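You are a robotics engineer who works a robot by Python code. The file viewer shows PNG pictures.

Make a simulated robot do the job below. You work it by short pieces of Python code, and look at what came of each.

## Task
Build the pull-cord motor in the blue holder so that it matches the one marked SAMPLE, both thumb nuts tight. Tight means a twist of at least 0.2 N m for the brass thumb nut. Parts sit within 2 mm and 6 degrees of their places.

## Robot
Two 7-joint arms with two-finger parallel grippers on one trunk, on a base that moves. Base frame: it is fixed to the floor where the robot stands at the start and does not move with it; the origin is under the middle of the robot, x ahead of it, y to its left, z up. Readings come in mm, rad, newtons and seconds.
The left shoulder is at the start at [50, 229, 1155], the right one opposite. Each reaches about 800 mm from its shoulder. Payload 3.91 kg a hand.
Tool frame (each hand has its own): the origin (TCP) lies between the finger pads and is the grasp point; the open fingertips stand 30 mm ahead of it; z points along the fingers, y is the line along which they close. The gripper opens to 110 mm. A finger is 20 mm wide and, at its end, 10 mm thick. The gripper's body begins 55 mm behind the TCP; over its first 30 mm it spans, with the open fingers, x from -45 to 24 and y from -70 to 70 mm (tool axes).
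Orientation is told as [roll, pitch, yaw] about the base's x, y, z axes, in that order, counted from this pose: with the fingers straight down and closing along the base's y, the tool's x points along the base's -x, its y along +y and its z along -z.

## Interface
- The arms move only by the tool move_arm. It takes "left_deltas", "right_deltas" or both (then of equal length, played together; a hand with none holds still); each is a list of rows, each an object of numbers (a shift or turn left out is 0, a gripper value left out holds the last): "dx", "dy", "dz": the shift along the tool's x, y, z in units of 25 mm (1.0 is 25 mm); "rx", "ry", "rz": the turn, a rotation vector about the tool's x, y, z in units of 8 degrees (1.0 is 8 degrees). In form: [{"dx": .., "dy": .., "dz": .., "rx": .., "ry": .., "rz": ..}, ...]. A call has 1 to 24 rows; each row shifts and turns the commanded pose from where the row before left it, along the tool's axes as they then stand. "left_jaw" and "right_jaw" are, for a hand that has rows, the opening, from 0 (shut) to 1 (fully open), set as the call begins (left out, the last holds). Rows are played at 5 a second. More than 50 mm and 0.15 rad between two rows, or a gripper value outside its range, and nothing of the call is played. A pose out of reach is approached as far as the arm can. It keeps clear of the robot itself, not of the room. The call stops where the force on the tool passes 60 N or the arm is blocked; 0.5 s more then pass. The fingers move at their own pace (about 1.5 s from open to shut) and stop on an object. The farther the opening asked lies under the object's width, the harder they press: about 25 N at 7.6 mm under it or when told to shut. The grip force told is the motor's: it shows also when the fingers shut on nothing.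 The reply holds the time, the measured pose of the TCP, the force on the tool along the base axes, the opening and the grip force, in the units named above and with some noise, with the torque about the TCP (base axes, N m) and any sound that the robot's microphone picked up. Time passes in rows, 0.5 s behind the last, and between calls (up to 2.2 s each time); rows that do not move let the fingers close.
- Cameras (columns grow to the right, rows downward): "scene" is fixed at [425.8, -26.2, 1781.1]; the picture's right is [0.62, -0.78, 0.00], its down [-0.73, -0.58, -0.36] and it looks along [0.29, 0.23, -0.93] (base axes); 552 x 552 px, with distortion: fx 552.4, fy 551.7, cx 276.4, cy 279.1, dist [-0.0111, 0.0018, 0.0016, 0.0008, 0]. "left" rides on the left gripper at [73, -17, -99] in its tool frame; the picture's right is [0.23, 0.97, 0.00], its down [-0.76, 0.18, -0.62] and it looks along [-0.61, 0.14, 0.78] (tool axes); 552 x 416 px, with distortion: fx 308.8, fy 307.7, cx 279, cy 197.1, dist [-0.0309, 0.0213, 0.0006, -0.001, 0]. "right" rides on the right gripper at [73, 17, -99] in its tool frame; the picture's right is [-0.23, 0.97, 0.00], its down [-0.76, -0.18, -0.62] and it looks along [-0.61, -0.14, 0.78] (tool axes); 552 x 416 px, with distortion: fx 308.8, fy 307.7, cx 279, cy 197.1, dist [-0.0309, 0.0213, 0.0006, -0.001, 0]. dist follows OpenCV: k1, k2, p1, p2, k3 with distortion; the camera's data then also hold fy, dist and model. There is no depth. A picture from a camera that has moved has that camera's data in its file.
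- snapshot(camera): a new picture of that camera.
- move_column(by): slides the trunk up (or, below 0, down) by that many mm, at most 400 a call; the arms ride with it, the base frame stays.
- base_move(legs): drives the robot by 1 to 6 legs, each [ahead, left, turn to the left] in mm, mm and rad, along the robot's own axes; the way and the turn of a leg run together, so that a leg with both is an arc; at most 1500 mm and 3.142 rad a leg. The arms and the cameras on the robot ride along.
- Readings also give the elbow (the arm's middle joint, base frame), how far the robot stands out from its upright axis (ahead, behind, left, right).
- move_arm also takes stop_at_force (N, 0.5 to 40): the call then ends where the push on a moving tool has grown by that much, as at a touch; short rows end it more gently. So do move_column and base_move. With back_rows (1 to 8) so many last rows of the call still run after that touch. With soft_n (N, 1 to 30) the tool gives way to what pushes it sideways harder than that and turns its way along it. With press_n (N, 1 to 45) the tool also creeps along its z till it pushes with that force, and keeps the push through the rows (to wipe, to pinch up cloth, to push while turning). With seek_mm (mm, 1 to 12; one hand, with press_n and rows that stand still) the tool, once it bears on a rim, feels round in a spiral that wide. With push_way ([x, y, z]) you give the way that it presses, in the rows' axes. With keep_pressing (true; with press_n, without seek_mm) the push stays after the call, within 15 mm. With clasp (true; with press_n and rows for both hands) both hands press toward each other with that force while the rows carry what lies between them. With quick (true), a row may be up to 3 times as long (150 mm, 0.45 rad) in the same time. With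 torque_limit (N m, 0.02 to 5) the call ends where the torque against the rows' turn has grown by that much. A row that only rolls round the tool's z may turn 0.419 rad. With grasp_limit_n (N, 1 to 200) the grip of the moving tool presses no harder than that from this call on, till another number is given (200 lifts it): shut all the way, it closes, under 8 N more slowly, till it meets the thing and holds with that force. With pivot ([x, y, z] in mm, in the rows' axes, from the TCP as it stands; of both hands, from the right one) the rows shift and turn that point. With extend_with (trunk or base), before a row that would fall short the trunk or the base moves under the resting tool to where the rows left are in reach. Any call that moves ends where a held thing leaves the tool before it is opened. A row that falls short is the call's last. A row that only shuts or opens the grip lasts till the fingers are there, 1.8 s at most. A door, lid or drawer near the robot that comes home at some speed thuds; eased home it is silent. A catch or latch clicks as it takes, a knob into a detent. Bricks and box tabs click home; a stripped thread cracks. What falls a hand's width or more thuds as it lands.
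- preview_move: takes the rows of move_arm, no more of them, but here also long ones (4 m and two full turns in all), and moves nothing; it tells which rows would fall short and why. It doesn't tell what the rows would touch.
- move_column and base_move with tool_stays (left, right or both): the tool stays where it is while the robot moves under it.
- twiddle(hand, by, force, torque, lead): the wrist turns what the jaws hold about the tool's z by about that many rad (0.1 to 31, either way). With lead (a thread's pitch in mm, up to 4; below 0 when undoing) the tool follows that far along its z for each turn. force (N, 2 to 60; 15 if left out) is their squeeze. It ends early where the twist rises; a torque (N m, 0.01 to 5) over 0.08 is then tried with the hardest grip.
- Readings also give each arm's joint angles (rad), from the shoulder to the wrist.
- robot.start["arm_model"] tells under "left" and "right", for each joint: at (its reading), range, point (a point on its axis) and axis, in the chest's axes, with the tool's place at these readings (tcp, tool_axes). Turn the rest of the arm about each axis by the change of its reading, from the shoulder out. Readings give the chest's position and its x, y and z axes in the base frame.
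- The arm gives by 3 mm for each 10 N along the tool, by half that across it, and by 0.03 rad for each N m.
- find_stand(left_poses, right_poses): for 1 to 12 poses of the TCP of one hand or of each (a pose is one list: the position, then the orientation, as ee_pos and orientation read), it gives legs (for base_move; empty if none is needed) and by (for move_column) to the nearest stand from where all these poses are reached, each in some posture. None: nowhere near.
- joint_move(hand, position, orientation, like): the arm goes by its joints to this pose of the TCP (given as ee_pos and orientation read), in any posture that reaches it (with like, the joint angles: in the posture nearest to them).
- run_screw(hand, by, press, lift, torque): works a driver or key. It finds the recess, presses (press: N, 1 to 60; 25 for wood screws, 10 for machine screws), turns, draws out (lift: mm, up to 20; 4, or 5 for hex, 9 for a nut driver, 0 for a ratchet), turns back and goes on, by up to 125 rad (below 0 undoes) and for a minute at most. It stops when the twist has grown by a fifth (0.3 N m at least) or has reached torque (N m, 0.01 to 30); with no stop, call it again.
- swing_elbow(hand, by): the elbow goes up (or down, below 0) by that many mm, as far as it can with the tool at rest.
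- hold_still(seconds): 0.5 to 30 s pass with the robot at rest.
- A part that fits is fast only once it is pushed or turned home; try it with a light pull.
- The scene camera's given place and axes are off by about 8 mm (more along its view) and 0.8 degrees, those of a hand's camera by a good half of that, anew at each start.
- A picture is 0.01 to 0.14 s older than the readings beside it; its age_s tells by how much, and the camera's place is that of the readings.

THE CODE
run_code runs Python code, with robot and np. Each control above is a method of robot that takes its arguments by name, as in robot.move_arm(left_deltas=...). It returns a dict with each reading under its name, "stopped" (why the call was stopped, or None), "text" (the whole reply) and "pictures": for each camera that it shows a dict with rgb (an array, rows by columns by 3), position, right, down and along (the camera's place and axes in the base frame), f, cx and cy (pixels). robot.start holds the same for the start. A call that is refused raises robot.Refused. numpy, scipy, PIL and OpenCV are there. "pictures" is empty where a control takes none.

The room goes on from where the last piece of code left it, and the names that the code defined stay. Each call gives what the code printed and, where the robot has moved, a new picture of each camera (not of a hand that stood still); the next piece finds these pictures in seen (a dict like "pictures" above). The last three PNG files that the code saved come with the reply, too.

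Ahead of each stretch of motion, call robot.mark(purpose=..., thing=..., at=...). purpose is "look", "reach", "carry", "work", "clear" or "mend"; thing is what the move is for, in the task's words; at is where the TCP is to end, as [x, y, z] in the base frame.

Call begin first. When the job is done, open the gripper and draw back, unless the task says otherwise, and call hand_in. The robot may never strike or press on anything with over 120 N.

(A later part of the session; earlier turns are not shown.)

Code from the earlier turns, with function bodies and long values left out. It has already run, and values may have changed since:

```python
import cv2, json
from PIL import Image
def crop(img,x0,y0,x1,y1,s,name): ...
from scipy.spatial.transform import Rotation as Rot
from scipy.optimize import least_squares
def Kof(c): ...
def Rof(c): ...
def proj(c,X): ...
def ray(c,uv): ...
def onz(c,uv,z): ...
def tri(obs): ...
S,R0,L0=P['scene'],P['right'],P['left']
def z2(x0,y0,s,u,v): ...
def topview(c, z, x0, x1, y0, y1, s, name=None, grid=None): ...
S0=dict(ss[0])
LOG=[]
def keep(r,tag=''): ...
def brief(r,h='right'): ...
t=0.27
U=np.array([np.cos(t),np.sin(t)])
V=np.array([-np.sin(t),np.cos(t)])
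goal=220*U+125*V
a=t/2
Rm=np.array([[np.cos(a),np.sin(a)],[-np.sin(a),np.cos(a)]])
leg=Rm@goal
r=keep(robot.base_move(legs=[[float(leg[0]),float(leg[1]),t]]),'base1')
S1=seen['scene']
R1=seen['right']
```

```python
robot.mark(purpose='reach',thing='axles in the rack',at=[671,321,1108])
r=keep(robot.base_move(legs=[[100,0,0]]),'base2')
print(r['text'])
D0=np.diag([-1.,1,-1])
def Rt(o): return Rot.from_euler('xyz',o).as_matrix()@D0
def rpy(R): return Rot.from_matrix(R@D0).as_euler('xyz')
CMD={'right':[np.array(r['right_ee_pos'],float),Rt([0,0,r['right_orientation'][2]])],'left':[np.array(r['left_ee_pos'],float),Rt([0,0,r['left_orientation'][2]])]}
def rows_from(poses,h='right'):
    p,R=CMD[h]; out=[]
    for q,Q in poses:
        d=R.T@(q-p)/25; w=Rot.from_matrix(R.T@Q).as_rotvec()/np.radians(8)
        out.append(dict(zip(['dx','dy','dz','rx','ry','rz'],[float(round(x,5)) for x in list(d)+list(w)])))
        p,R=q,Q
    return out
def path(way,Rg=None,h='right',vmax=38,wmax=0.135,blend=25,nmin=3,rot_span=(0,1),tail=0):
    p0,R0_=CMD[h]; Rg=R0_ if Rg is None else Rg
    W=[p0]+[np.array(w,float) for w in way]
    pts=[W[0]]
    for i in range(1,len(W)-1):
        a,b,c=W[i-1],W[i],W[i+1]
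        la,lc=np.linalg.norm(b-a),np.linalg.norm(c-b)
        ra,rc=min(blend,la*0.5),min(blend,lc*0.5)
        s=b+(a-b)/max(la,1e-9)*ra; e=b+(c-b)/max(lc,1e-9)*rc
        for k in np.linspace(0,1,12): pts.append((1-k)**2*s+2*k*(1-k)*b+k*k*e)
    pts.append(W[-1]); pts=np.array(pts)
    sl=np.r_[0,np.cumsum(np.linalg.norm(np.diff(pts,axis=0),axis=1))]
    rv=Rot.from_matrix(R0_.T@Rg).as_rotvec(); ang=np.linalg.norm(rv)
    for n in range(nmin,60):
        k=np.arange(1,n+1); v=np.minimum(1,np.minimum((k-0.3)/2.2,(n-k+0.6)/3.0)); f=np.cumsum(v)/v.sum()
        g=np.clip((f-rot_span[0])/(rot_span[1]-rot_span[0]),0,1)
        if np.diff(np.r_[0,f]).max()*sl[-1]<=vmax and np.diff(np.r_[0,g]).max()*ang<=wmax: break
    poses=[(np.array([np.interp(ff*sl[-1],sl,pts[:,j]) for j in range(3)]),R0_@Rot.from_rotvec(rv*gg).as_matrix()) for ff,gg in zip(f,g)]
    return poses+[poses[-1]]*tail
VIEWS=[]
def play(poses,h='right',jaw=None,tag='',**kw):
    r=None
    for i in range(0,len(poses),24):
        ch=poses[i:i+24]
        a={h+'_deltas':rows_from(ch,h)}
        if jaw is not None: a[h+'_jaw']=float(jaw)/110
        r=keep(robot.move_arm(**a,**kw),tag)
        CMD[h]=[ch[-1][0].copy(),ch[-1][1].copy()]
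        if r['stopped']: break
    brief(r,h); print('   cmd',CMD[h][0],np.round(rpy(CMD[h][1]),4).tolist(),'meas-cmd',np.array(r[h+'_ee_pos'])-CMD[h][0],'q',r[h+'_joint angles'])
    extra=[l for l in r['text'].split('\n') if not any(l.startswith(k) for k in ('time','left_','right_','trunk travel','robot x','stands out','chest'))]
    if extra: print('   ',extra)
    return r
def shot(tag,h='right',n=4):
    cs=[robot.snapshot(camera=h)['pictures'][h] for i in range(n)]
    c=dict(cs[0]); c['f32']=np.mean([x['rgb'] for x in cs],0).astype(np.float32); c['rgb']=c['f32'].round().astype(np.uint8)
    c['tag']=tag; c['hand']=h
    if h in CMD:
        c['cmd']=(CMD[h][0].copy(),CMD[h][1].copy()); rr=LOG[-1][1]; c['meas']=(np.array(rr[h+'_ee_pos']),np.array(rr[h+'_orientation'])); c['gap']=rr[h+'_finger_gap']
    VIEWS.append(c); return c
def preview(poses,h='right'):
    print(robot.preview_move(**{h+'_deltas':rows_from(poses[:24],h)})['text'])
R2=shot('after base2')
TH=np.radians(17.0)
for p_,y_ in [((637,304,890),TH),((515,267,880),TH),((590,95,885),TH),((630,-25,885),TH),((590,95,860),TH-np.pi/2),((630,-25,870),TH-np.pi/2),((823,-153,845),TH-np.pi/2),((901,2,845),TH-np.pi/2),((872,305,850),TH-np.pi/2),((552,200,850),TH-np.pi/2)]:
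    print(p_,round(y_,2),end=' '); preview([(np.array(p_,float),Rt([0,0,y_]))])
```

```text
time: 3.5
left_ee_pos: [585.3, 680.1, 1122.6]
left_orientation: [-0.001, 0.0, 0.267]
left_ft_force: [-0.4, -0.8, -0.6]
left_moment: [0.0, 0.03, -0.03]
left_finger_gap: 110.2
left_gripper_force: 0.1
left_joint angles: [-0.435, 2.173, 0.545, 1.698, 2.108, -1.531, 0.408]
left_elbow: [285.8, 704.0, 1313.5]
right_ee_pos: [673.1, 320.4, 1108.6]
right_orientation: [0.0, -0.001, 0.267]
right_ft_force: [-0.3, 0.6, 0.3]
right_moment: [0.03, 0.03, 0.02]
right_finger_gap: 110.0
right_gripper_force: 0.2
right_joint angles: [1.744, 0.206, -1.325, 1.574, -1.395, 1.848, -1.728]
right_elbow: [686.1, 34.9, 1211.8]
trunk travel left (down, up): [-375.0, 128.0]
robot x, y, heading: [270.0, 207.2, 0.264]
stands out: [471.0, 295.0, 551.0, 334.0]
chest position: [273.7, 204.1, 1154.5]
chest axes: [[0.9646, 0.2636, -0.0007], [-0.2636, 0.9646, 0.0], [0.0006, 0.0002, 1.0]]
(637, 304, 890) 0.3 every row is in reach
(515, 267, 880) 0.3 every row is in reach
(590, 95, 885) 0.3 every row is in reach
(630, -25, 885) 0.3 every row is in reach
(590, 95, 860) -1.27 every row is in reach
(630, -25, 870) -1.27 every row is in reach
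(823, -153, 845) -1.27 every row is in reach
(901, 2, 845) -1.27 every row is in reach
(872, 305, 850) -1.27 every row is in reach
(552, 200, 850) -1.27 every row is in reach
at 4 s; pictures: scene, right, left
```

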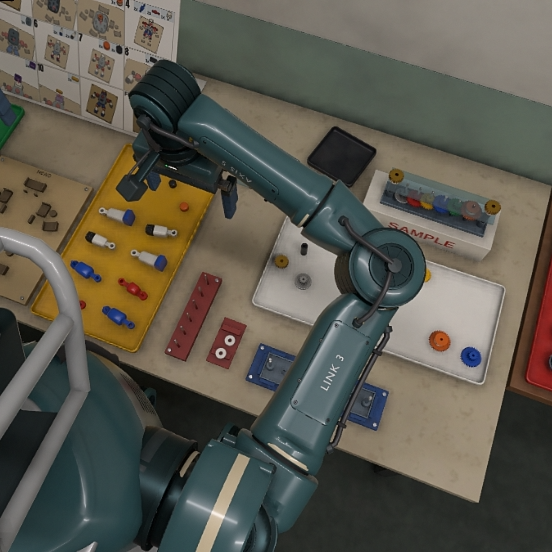

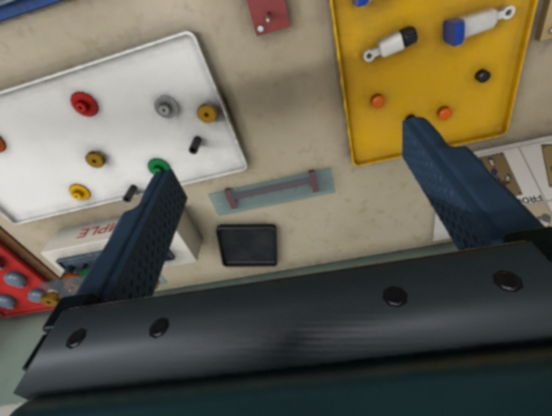

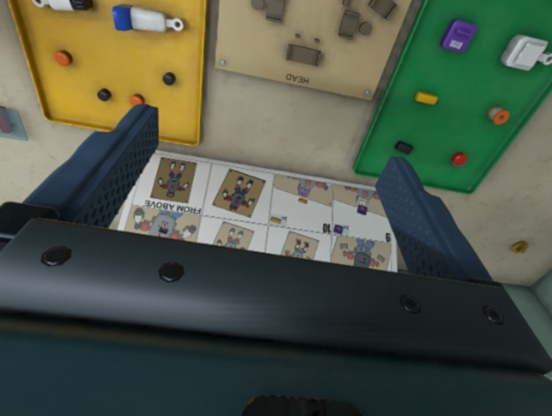

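```python
robot.mark(purpose='reach',thing='axle',at=[637,304,880])
RA=Rt([0,0,TH])
r=play(path([(640,305,1000)],RA),jaw=50,tag='to axle'); R3=shot('rack 1000')
r=play(path([(637,304,930)],RA),jaw=14,tag='to axle'); R4=shot('rack 930')
crop(R3['rgb'],0,0,552,300,2,'a.png')
crop(R4['rgb'],130,0,430,300,3.5,'b.png')
```

```text
t 5.0 stopped: None | pos [639.0, 305.5, 1000.8] ori [0.004, -0.001, 0.295] F [-0.3, 0.3, 0.9] M [0.0, 0.0, 0.02] gap 50.7 gf 0.1
   cmd [ 640.  305. 1000.] [0.0, 0.0, 0.2967] meas-cmd [-1.   0.5  0.8] q [1.609, 0.29, -1.503, 1.833, -1.515, 1.634, -1.625]
    ["right joints allow a turn about the tool's z of: [5.411, -1.222]"]
t 6.0 stopped: None | pos [637.1, 304.3, 929.0] ori [0.003, 0.0, 0.298] F [0.4, 0.7, 0.2] M [-0.01, 0.0, 0.01] gap 13.5 gf 0.0
   cmd [637. 304. 930.] [0.0, 0.0, 0.2967] meas-cmd [ 0.1  0.3 -1. ] q [1.494, 0.293, -1.606, 1.845, -1.658, 1.531, -1.616]
    ["right joints allow a turn about the tool's z of: [4.712, -1.396]"]
at 6 s; pictures: scene, right, a.png, b.png
```

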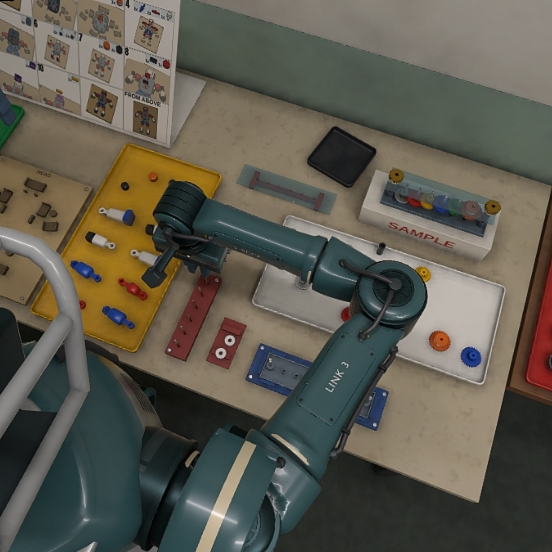

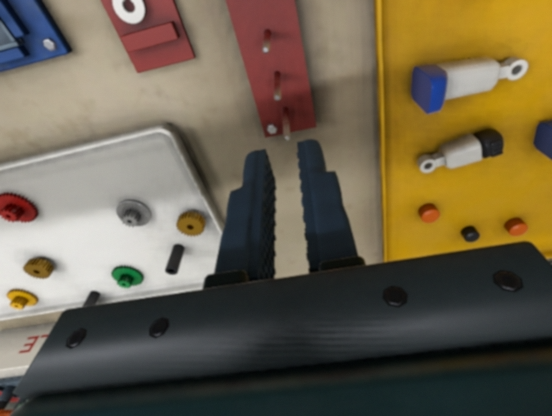

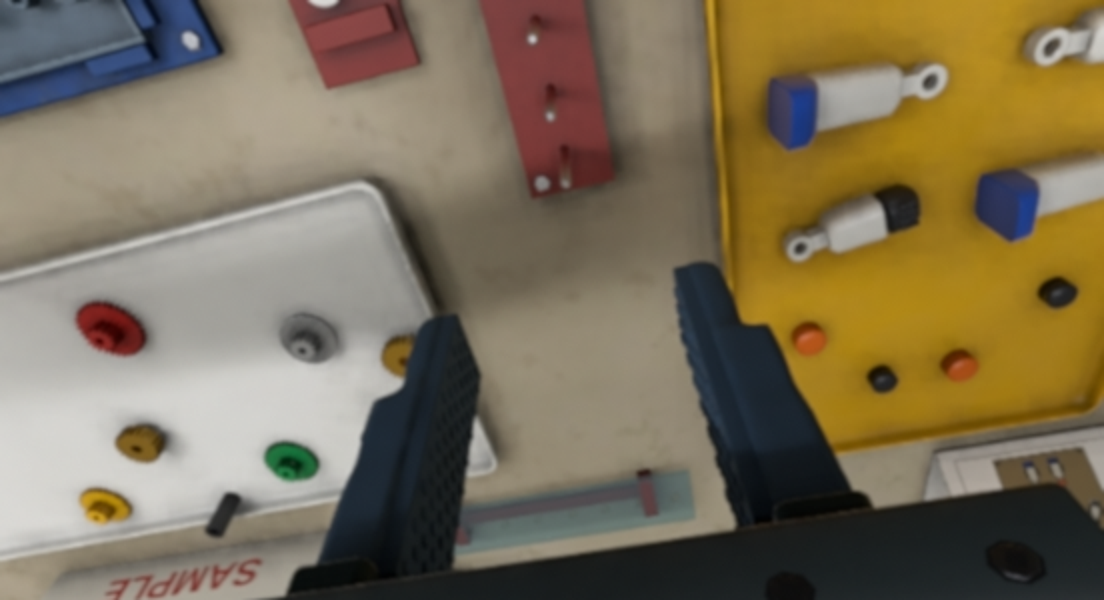

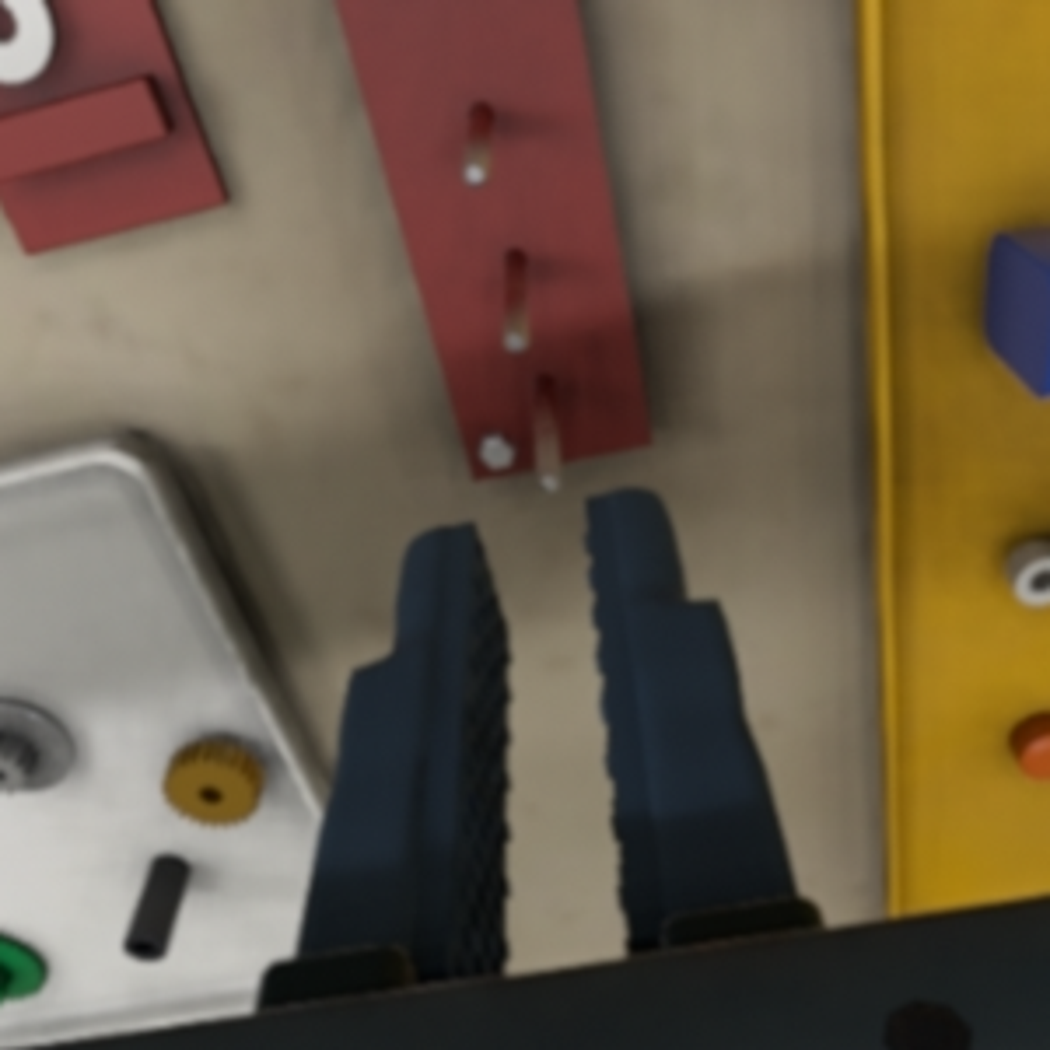

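```python
def toolcam(h='right',dm=np.zeros(6)):
    return dict(position=MP[h]+dm[:3],**dict(zip(('right','down','along'),MR[h]@Rot.from_rotvec(dm[3:]).as_matrix().T)),f=308.8,fy=307.7,cx=279.,cy=197.1,dist=R0['dist'])
# nominal mount from the views
Ms=[Rof(c)@Rt(c['meas'][1]) for c in (R2,R3,R4)]
print([np.round(m,4) for m in Ms]); print([Rt(c['meas'][1]).T@(c['position']-c['meas'][0]) for c in (R2,R3,R4)])
MR={'right':Rot.from_matrix(Ms).mean().as_matrix()}; MP={'right':np.array([73.,17,-99])}
tc=toolcam()
ims=[]
for c in (R2,R3,R4):
    g=c['gap']/2
    for sg in (-1,1):
        uv=proj(tc,[[10,sg*g,30],[-10,sg*g,30],[10,sg*(g+10),30],[0,sg*g,30]])
        cx_,cy_=np.round(uv[3]).astype(int); s=8
        im=np.array(Image.fromarray(np.clip((c['f32']/255)**0.6*255,0,255).astype(np.uint8)).crop((cx_-22,cy_-28,cx_+22,cy_+28)).resize((44*s,56*s),Image.BICUBIC))
        for p in uv[:3]: cv2.circle(im,(int((p[0]-cx_+22+.5)*s),int((p[1]-cy_+28+.5)*s)),3,(255,0,0),-1)
        cv2.putText(im,f'{cx_-22},{cy_-28}',(2,14),0,0.5,(255,255,0),1)
        ims.append(im)
Image.fromarray(np.vstack([np.hstack(ims[0::2]),np.hstack(ims[1::2])])).save('a.png')
```

```text
[array([[-0.23,  0.97, -0.  ],
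       [-0.76, -0.18, -0.62],
       [-0.61, -0.14,  0.78]]), array([[-0.23,  0.97, -0.  ],
       [-0.76, -0.18, -0.62],
       [-0.61, -0.14,  0.78]]), array([[-0.23,  0.97, -0.  ],
       [-0.76, -0.18, -0.62],
       [-0.61, -0.14,  0.78]])]
[array([ 72.55,  19.04, -97.77]), array([ 72.32,  17.28, -97.9 ]), array([ 73.49,  18.16, -98.25])]
at 6 s; pictures: a.png
```

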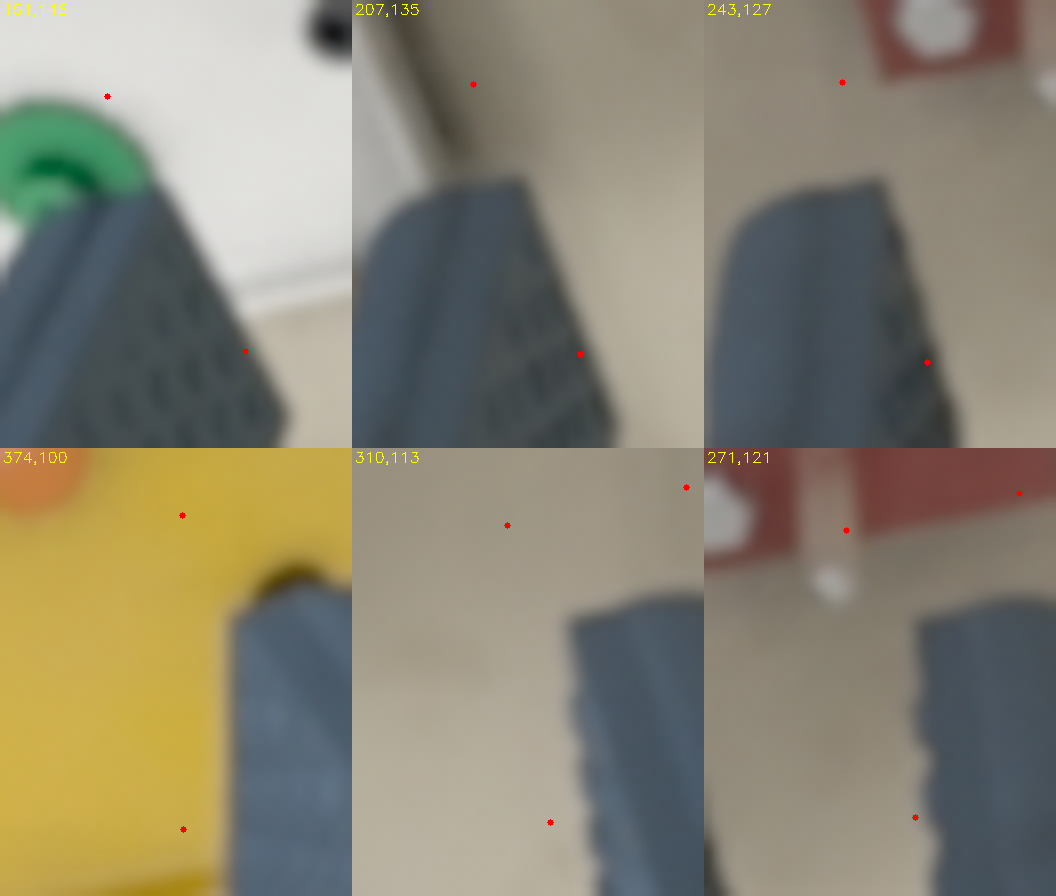

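```python
np.set_printoptions(precision=3,suppress=True,linewidth=170)
for c,rr in ((R0,robot.start),(R1,LOG[0][1])):
    c['meas']=(np.array(rr['right_ee_pos']),np.array(rr['right_orientation'])); c['f32']=c['rgb'].astype(np.float32); c['gap']=110.; c['hand']='right'
MR['right']=Rot.from_matrix([Rof(c)@Rt(c['meas'][1]) for c in (R0,R1,R2,R3,R4)]).mean().as_matrix()
MP['right']=np.array([73,17.4,-98.4])
def toolpose(c):
    h=c['hand']
    Rc=Rof(c).T@MR[h]; Rm=Rt(c['meas'][1])
    R=Rot.from_matrix([Rc,Rm]).mean().as_matrix()
    ps=[c['position']-R@MP[h],c['meas'][0]]
    return np.mean(ps,0),R
for c in (R2,R3,R4):
    Rc=Rof(c).T@MR['right']; print(rpy(Rc),c['meas'][1],c['position']-Rc@MP['right']-c['cmd'][0],c['meas'][0]-c['cmd'][0])
def mkcam(p,R,dm,h='right'):
    t_=toolcam(h,dm); o=dict(t_); o['position']=p+R@t_['position']
    for k in ('right','down','along'): o[k]=R@t_[k]
    return o
def blob(c,uv,rad,fn,frac=0.5,it=3):
    im=fn(c['f32']); u,v=uv
    for _ in range(it):
        x0,y0=int(round(u))-rad-1,int(round(v))-rad-1
        if x0<0 or y0<0 or x0+2*rad+3>im.shape[1] or y0+2*rad+3>im.shape[0]: return None
        w=im[y0:y0+2*rad+3,x0:x0+2*rad+3]; yy,xx=np.mgrid[y0:y0+2*rad+3,x0:x0+2*rad+3]
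        m=((xx-u)**2+(yy-v)**2)<=rad*rad
        lo,hi=np.percentile(w[m],15),w[m].max(); th=lo+frac*(hi-lo)
        ww=np.clip((w-th)/(0.35*(hi-lo))+0.5,0,1)*m
        u,v=(ww*xx).sum()/ww.sum(),(ww*yy).sum()/ww.sum()
    return np.array([u,v])
bright=lambda a:a.min(2); dark=lambda a:-a.max(2)
def sheet(items,name,half=14,s=5,cols=8,gam=0.75):
    tiles=[]
    for c,uv,lab in items:
        uv=np.atleast_2d(uv); u,v=uv[0]
        M=np.array([[1/s,0,u-half+0.5/s],[0,1/s,v-half+0.5/s]])
        im=cv2.warpAffine(np.clip((np.asarray(c['rgb'])/255.)**gam*255,0,255).astype(np.uint8),M,(2*half*s,2*half*s),flags=cv2.INTER_CUBIC|cv2.WARP_INVERSE_MAP)
        for k,(a,b) in enumerate(uv): cv2.drawMarker(im,(int((a-u+half)*s),int((b-v+half)*s)),(0,255,0) if k==0 else (255,0,255),cv2.MARKER_CROSS,7,1)
        cv2.putText(im,lab,(2,11),0,0.38,(255,255,0),1); tiles.append(im)
    while len(tiles)%cols: tiles.append(np.zeros_like(tiles[0]))
    Image.fromarray(np.vstack([np.hstack(tiles[i:i+cols]) for i in range(0,len(tiles),cols)])).save(name)
VW={'R0':R0,'R1':R1,'R2':R2,'R3':R3,'R4':R4}
orange=lambda a:a[...,0]/(a[...,1]+20)
raw=[('rackfar','R0',(502.4,163.5),4,bright),('rackfar','R1',(280.5,110),4,bright),('rackfar','R2',(260.5,28.5),4,bright),('rackfar','R3',(271,91),6,bright),('rackfar','R4',(271.5,128.5),7,bright),
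('hFL','R1',(163.5,67),5,bright),('hFL','R3',(95,20),7,bright),('hFL','R4',(49,45),9,bright),
('hNL','R0',(391.8,124),4,bright),('hNL','R1',(139.5,18),5,bright),
('w1','R0',(443.5,115),3,dark),('w1','R1',(199,20),4,dark),
('w2','R0',(443,131),3,dark),('w2','R1',(206.5,47),4,dark),
('ax6','R3',(282.5,92),2,bright),('ax6','R4',(286.5,137.6),3,bright),
('ax5','R1',(284,91),2,bright),('ax5','R3',(275,58),3,bright),('ax5','R4',(276.5,97),3,bright),
('ax4','R1',(278,68),2,bright),('ax4','R3',(266,19),3,bright),('ax4','R4',(265.3,49),4,bright),
('nut1','R1',(230.5,174),3,dark),('nut1','R2',(206,114),3,dark),('nut1','R4',(189.5,226.5),4,dark),
('cap1','R1',(380,162),8,orange),('cap1','R2',(377,101),10,orange),('cap1','R3',(404,169),12,orange),('cap1','R4',(428,213),14,orange),
('cap2','R2',(444,112),10,orange),('cap2','R3',(479,182),12,orange),('cap2','R4',(515,226),14,orange),
('cap3','R2',(482,75),11,dark),('cap3','R3',(528,146),13,dark),
('grey','R1',(194.5,170.5),2,dark),('grey','R2',(163,108),2,dark),('grey','R3',(151,174),3,dark),('grey','R4',(128.5,220),3,dark),
('nut2','R2',(93,160),3,dark),('nut2','R3',(68,223),3,dark),('nut2','R4',(35,269),3,dark),
]
OBS={}
items=[]
for n,v,uv,rad,fn in raw:
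    q=blob(VW[v],uv,rad,fn); OBS[(n,v)]=q; items.append((VW[v],q,n+' '+v))
sheet(items,'a.png')
```

```text
[ 0.001 -0.001  0.266] [ 0.    -0.001  0.267] [-0.066  1.773 -0.675] [0. 0. 0.]
[ 0.004 -0.001  0.295] [ 0.004 -0.001  0.295] [-0.342  0.571  0.283] [-1.   0.5  0.8]
[ 0.003 -0.001  0.296] [0.003 0.    0.298] [-0.522  0.824 -1.099] [ 0.1  0.3 -1. ]
at 6 s; pictures: a.png
```

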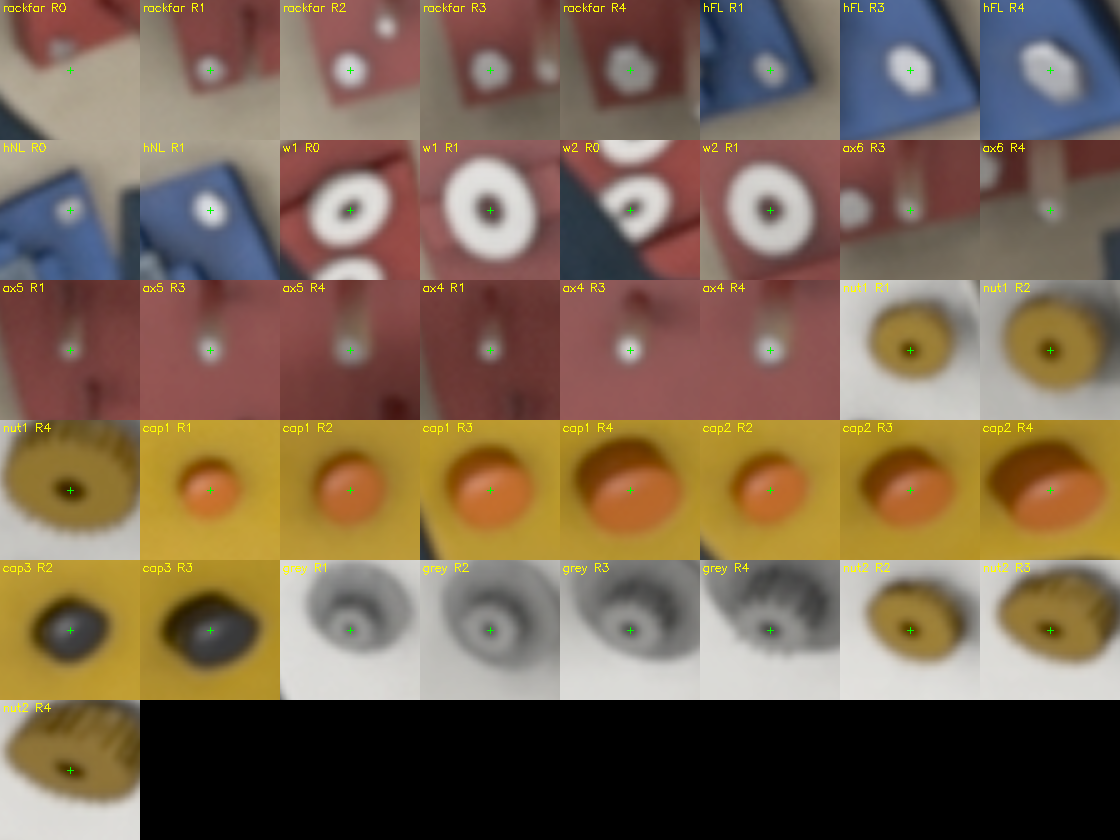

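```python
del OBS[('rackfar','R0')]
FING=[(110,-1,1,(169.5,171.4)),(110,-1,-1,(186.6,200)),(50.7,-1,1,(228,156.7)),(50.7,-1,-1,(239.9,187.2)),(13.5,-1,1,(265,148.7)),(13.5,-1,-1,(274.6,180)),(110,1,1,(402.2,121.2)),(50.7,1,1,(336.4,134)),(13.5,1,1,(296.7,142.2))]
PT={}; DM=np.zeros(6); VP={}
def BA(verbose=True,extra=None,sig=0.35):
    global DM,FP
    vs=sorted({v for n,v in OBS}); cnt={}
    for n,v in OBS: cnt[n]=cnt.get(n,0)+1
    ns=[n for n in cnt if cnt[n]>=2]
    base={v:toolpose(VW[v]) for v in vs}
    for n in ns:
        if n not in PT: PT[n]=tri([(mkcam(*base[v],DM),OBS[(m,v)]) for m,v in OBS if m==n])[0]
    x0=np.r_[DM,0.9,10,30,np.zeros(6*len(vs)),np.concatenate([PT[n] for n in ns])]
    per={v:[n for n in ns if (n,v) in OBS] for v in vs}; ix={n:i for i,n in enumerate(ns)}
    def unpack(x): return x[:6],x[6:9],x[9:9+6*len(vs)].reshape(-1,6),x[9+6*len(vs):].reshape(-1,3)
    def res(x,det=False):
        dm,fp,dv,X=unpack(x); out=[dm[:3]/3.5,dm[3:]/0.006,[(fp[0]-0.9)/1,(fp[1]-10)/0.7,(fp[2]-30)/0.7]]
        tc=toolcam('right',dm); d={}
        e=proj(tc,[[sx*fp[1],sg*(g/2+fp[0]),fp[2]] for g,sg,sx,uv in FING])-np.array([f[3] for f in FING]); out.append(e.ravel()/0.5); d['fing']=e
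        for i,v in enumerate(vs):
            p,R=base[v]; k=3 if v in('R0','R1') else 1
            out+= [dv[i,:3]/(0.5*k**.5),dv[i,3:]/0.001]
            if not per[v]: continue
            c=mkcam(p+dv[i,:3],Rot.from_rotvec(dv[i,3:]).as_matrix()@R,dm)
            e=proj(c,X[[ix[n] for n in per[v]]])-np.array([OBS[(n,v)] for n in per[v]]); out.append(e.ravel()/sig); d[v]=e
        if extra: out.append(extra({n:X[ix[n]] for n in ns}))
        return d if det else np.concatenate(out)
    s=least_squares(res,x0,loss='soft_l1',f_scale=2,x_scale='jac')
    dm,fp,dv,X=unpack(s.x); DM=dm; FP=fp
    sd=np.sqrt(np.diag(np.linalg.pinv(s.jac.T@s.jac))); _,_,_,SX=unpack(sd)
    for i,n in enumerate(ns): PT[n]=X[i]
    for i,v in enumerate(vs): VP[v]=(base[v][0]+dv[i,:3],Rot.from_rotvec(dv[i,3:]).as_matrix()@base[v][1])
    d=res(s.x,True)
    print('mount',dm[:3],np.degrees(dm[3:]),'sd',sd[:3],np.degrees(sd[3:6]),'finger',fp,'rms',{k:round(float(np.sqrt((e**2).mean())),2) for k,e in d.items()})
    for v in vs:
        for n,e in zip(per[v],d.get(v,[])):
            if np.linalg.norm(e)>1.0: print('  big',n,v,e)
    if verbose:
        for i,n in enumerate(ns): print(n,X[i],SX[i])
        for i,v in enumerate(vs): print(v,dv[i,:3],dv[i,3:]*1000)
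    return d
d=BA(); print(d['fing'])
print('ax6 in tool',VP['R4'][1].T@(PT['ax6']-VP['R4'][0]))
```

```text
mount [ 6.154 -2.486  0.811] [-0.314 -0.271  0.22 ] sd [0.597 0.529 0.923] [0.186 0.185 0.147] finger [ 0.757  9.426 29.97 ] rms {'fing': 0.78, 'R0': 0.08, 'R1': 0.07, 'R2': 0.05, 'R3': 0.07, 'R4': 0.05}
rackfar [660.396 298.259 814.348] [1.077 0.661 2.195]
hFL [611.337 151.22  807.98 ] [0.998 1.25  2.258]
hNL [557.419 135.493 808.743] [1.003 1.14  2.117]
w1 [557.346 203.011 813.08 ] [0.941 0.948 2.326]
w2 [586.87  206.754 805.785] [1.036 0.974 2.448]
ax6 [645.39  307.328 855.736] [1.356 0.553 2.857]
ax5 [620.749 299.837 854.664] [1.212 0.515 3.313]
ax4 [595.567 292.452 855.533] [0.947 0.498 3.537]
nut1 [766.151 225.646 814.558] [1.509 0.929 2.025]
cap1 [743.172 453.736 807.463] [1.32  1.207 2.036]
cap2 [756.649 550.137 807.491] [1.452 1.695 2.194]
cap3 [705.434 580.922 806.764] [1.472 2.365 2.989]
grey [760.904 170.284 815.534] [1.487 1.084 2.012]
nut2 [844.019  50.163 813.943] [2.053 1.812 2.324]
R0 [-0.04   0.024 -0.001] [-0.006  0.026  0.069]
R1 [ 0.584 -0.197  0.393] [ 0.098 -0.232 -0.313]
R2 [-0.049 -0.148  0.057] [-0.157  0.049  0.072]
R3 [ 0.225  0.273 -0.283] [ 0.136 -0.119  0.728]
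R4 [-0.364 -0.059  0.089] [-0.142  0.099 -0.516]
[[ 1.081 -1.913]
 [-0.266 -1.73 ]
 [-0.445  0.523]
 [-0.205  0.483]
 [ 0.075  0.503]
 [ 0.099  0.758]
 [ 0.38  -0.996]
 [-0.118  0.119]
 [-0.35   0.356]]
ax6 in tool [-9.391 -0.166 73.292]
at 6 s; pictures: none, as the robot has not moved
```

```python
for c in (R2,):
    for sg in (-1,1): print(np.round(proj(toolcam(),[[0,sg*c['gap']/2,30]])[0])-[22,28])
off=VP['R4'][0]-CMD['right'][0]; print(off)
tg=PT['ax6']-off+[0,0,18]
robot.mark(purpose='reach',thing='axle',at=tg.tolist())
r=play(path([tg+[0,0,28],tg],vmax=15),tag='axle6 down'); R5=shot('at axle6'); VW['R5']=R5
crop(R5['rgb'],130,0,430,300,3.5,'b.png')
```

```text
[150. 147.]
[374. 101.]
[-0.593  0.517 -0.974]
t 7.9 stopped: None | pos [645.7, 308.3, 874.7] ori [0.003, 0.0, 0.298] F [0.4, 0.8, 0.4] M [-0.04, 0.03, -0.04] gap 13.5 gf 0.0
   cmd [645.982 306.81  874.71 ] [0.0, 0.0, 0.2967] meas-cmd [-0.282  1.49  -0.01 ] q [1.407, 0.278, -1.681, 1.77, -1.758, 1.447, -1.658]
    ["right joints allow a turn about the tool's z of: [4.887, -1.222]"]
at 8 s; pictures: scene, right, b.png
```

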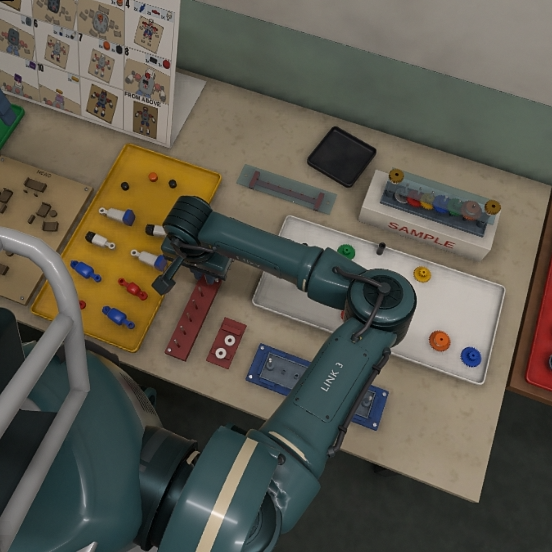

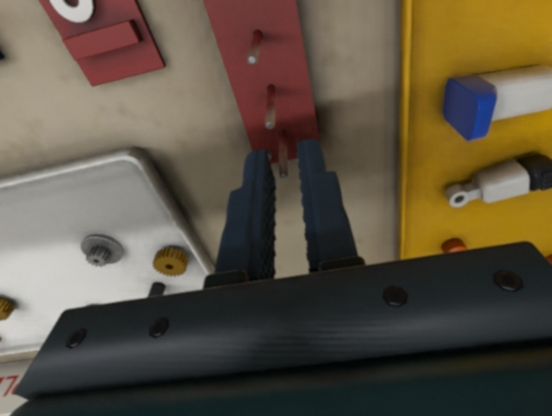

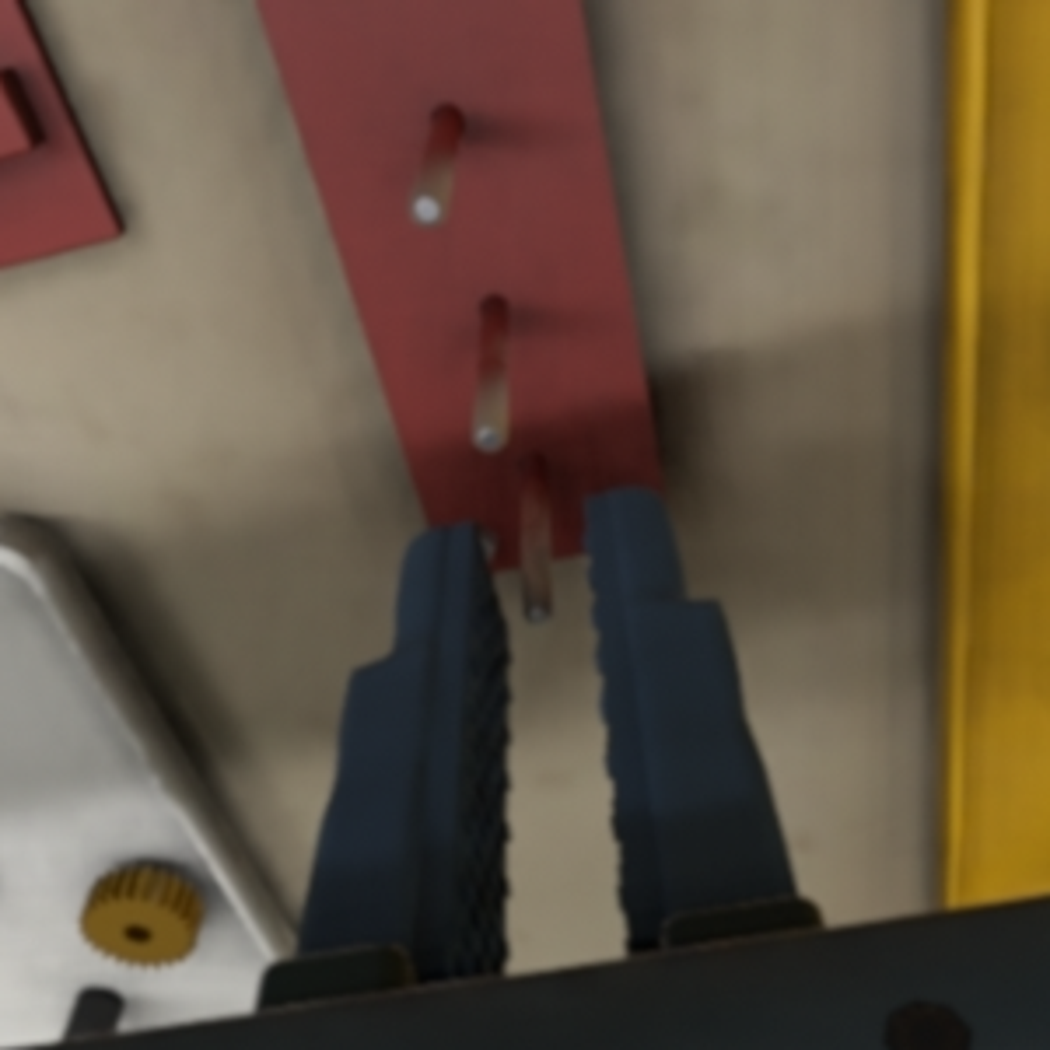

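```python
FING[0]=(110,-1,1,(169.5,168.4)); FING[1]=(110,-1,-1,(186.6,197))
def cam(v): return mkcam(*(VP[v] if v in VP else toolpose(VW[v])),DM)
def add(v,lst,name='a.png',**k):
    items=[]
    for n,uv,rad,fn in lst:
        if uv is None: uv=proj(cam(v),PT[n])[0]
        q=blob(VW[v],uv,rad,fn) if fn is not None else np.array(uv,float)
        if q is None: continue
        OBS[(n,v)]=q; items.append((VW[v],q,n+' '+v))
    if name and items: sheet(items,name,**k)
add('R5',[('ax4',None,4,bright),('ax5',None,4,bright),('ax6',(283.2,174),3,bright),('nut1',None,4,dark),('grey',None,3,dark)])
d=BA(); print(d['fing'])
print('ax6 in tool',VP['R5'][1].T@(PT['ax6']-VP['R5'][0]))
print(toolpose(R5)[0]-R5['cmd'][0])
```

```text
mount [ 6.602 -2.275  0.538] [-0.108 -0.404  0.018] sd [0.52  0.429 0.907] [0.143 0.149 0.127] finger [ 0.793  9.418 29.98 ] rms {'fing': 0.4, 'R0': 0.08, 'R1': 0.09, 'R2': 0.07, 'R3': 0.11, 'R4': 0.12, 'R5': 0.2}
rackfar [660.96  297.9   814.589] [0.954 0.48  2.028]
hFL [612.352 150.529 808.569] [0.837 1.137 2.103]
hNL [558.345 134.655 809.245] [0.836 0.954 2.101]
w1 [558.033 202.216 813.324] [0.791 0.765 2.263]
w2 [587.597 206.042 806.067] [0.891 0.782 2.371]
ax6 [645.3   307.103 857.067] [0.938 0.381 1.707]
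ax5 [621.679 299.304 852.936] [0.921 0.369 2.164]
ax4 [596.198 292.007 854.315] [0.851 0.37  3.052]
nut1 [766.778 225.737 815.844] [1.176 0.697 1.472]
cap1 [743.102 453.684 807.843] [1.212 1.024 1.858]
cap2 [756.199 550.09  807.717] [1.345 1.525 1.986]
cap3 [704.923 580.677 806.724] [1.38  2.259 2.855]
grey [761.887 170.309 816.746] [1.127 0.817 1.461]
nut2 [845.219  50.588 815.953] [1.828 1.608 1.989]
R0 [ 0.561 -0.321  0.198] [-0.096 -0.244 -0.132]
R1 [ 0.184 -0.139  0.301] [ 0.167 -0.186 -0.266]
R2 [-0.281  0.144  0.059] [0.198 0.312 0.223]
R3 [ 0.248  0.284 -0.301] [ 0.107 -0.083  0.781]
R4 [-0.194 -0.25   0.07 ] [-0.19  -0.083 -0.399]
R5 [-0.018 -0.022 -0.004] [-0.029  0.158 -0.539]
[[ 1.323  0.164]
 [-0.198  0.273]
 [-0.343 -0.089]
 [-0.269 -0.227]
 [ 0.087  0.095]
 [-0.051  0.236]
 [ 0.248 -0.695]
 [-0.115  0.064]
 [-0.261  0.087]]
ax6 in tool [ 0.521 -1.035 17.543]
[-0.471  1.4   -0.093]
at 8 s; pictures: a.png
```

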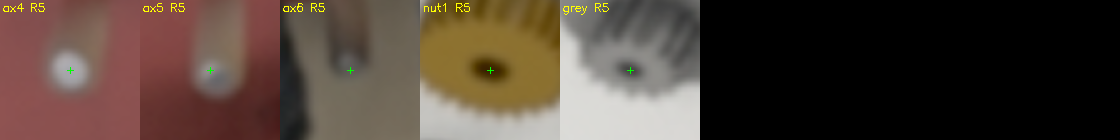

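```python
del OBS[('ax5','R5')]
p,R=CMD['right']; q=p+R@[0,-1.0,0]
r=play([(q,R)]*4,jaw=0,tag='grip axle')
R6=shot('gripped'); VW['R6']=R6
crop(R6['rgb'],200,50,360,210,6,'b.png')
add('R1',[('b6',(10.5,91),3,dark),('b5',(32,84),3,dark),('b4',(52.5,77),3,dark),('b3',(73,70),3,dark),('b2',(91.5,63),3,dark),('b1',(110.5,57),3,dark)],'a.png')
def z3(u,v): return z2(220,40,3.5,u,v)
add('R0',[('b6',z3(255,566),2,None),('b5',z3(309,534),2,None),('b4',z3(361,501),2,None),('b3',z3(409,468),2,None),('b2',z3(459,441),2,None),('b1',z3(511,411),2,None)],'c.png')
for n in ['b1','b2','b3','b4','b5','b6']: print(n,*tri([(cam(v),OBS[(n,v)]) for v in('R0','R1')]))
```

```text
t 8.8 stopped: None | pos [645.5, 308.7, 873.7] ori [0.004, 0.002, 0.295] F [0.4, -0.2, -0.2] M [0.01, -0.02, 0.0] gap 2.7 gf 25.3
   cmd [646.275 305.854 874.71 ] [0.0, 0.0, 0.2967] meas-cmd [-0.775  2.846 -1.01 ] q [1.407, 0.279, -1.681, 1.77, -1.758, 1.447, -1.66]
    ["right joints allow a turn about the tool's z of: [4.887, -1.222]"]
b1 [599.679  93.62  816.901] [array([-0.2,  0.7]), array([ 0.4, -0.8])]
b2 [606.713  70.398 821.394] [array([-0.2,  0.7]), array([ 0.4, -0.8])]
b3 [613.259  47.741 825.382] [array([-0.2,  0.9]), array([ 0.5, -1. ])]
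b4 [619.893  25.409 832.804] [array([-0.2,  0.6]), array([ 0.3, -0.7])]
b5 [627.831   1.292 837.627] [array([-0. ,  0.1]), array([ 0.1, -0.1])]
b6 [636.069 -24.309 842.14 ] [array([ 0. , -0.1]), array([-0.1,  0.1])]
at 9 s; pictures: scene, right, b.png, a.png, c.png
```

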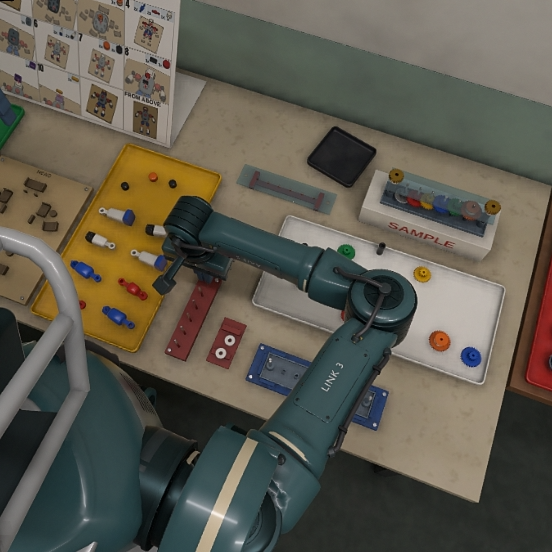

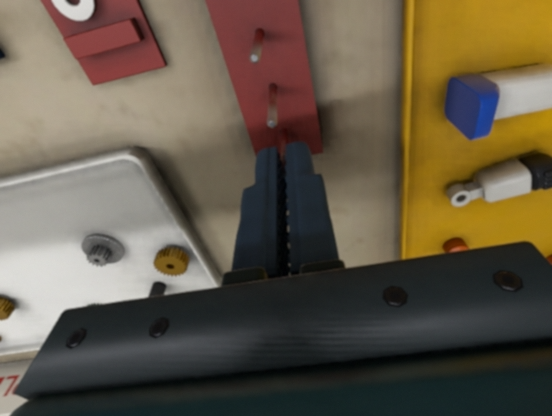

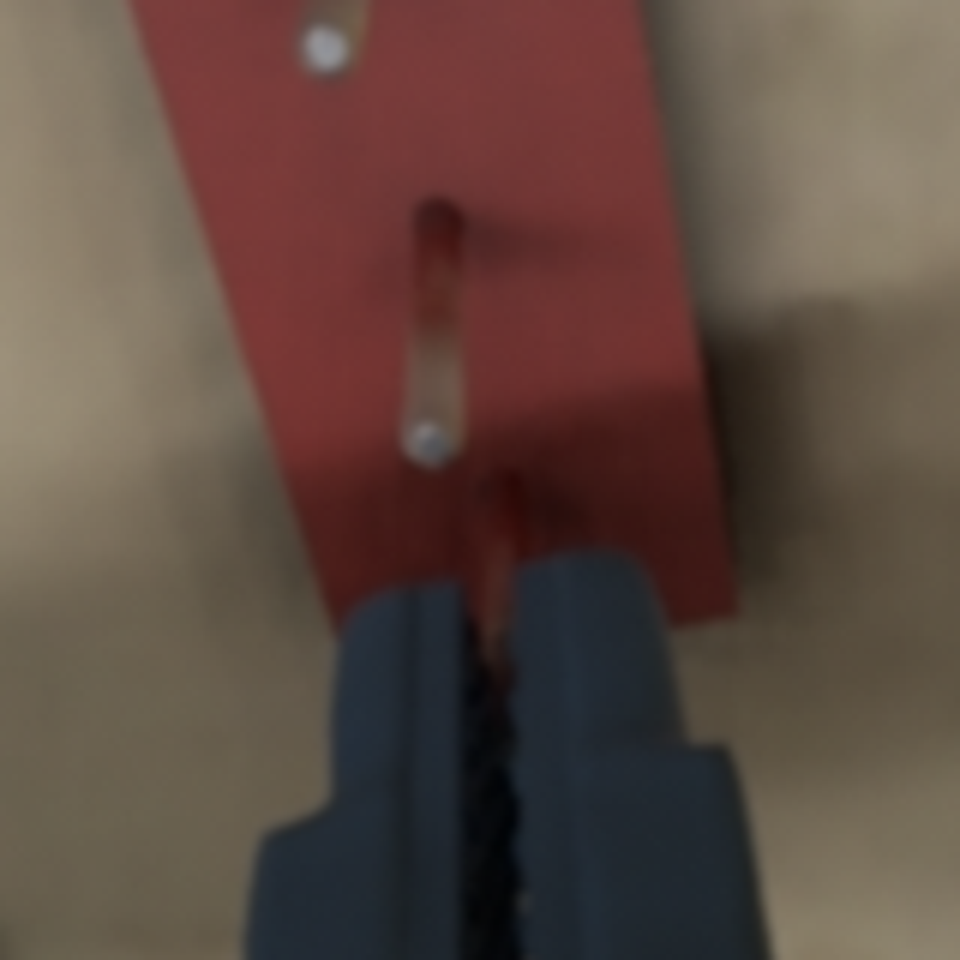

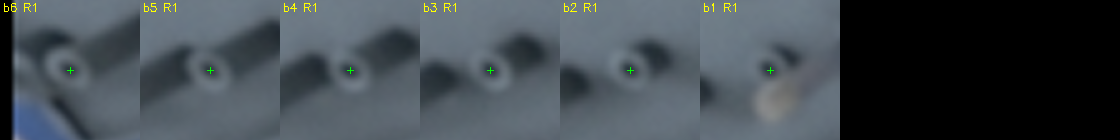

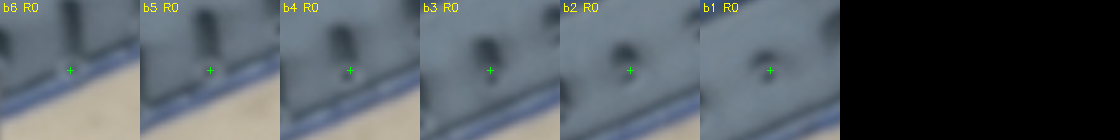

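```python
def onplane(c,uv,ax,val):
    d=ray(c,uv);o=c['position'];return o+d*(val-o[ax])/d[ax]
tc=toolcam('right',DM)
for uv in [(683,600),(720,602),(745,720),(793,897),(665,510),(397,650),(353,672),(300,940)]:
    print(onplane(tc,z2(130,0,3.5,*uv),0,9.4))
robot.mark(purpose='carry',thing='axle',at=[600,94,880])
p=CMD['right'][0]
r=play(path([p+[0,0,80],(606,72,957)],blend=45),tag='carry axle'); R7=shot('over holder'); VW['R7']=R7
crop(R7['rgb'],100,0,460,220,3,'b.png')
```

```text
[ 9.4   17.471  2.736]
[ 9.4   21.378  1.01 ]
[  9.4    20.849 -19.021]
[  9.4    21.106 -41.066]
[ 9.4   17.636 23.12 ]
[  9.4   -16.085   3.746]
[  9.4   -21.161   1.047]
[  9.4   -21.269 -37.558]
t 11.4 stopped: None | pos [607.9, 72.8, 955.3] ori [0.005, -0.001, 0.296] F [-0.5, -0.1, -0.1] M [-0.01, 0.03, 0.0] gap 2.9 gf 24.3
   cmd [606.  72. 957.] [0.0, 0.0, 0.2967] meas-cmd [ 1.9  0.8 -1.7] q [1.552, 1.14, -1.576, 2.473, -1.592, 1.559, -1.838]
    ["right joints allow a turn about the tool's z of: [4.712, -1.047]"]
at 11 s; pictures: scene, right, b.png
```

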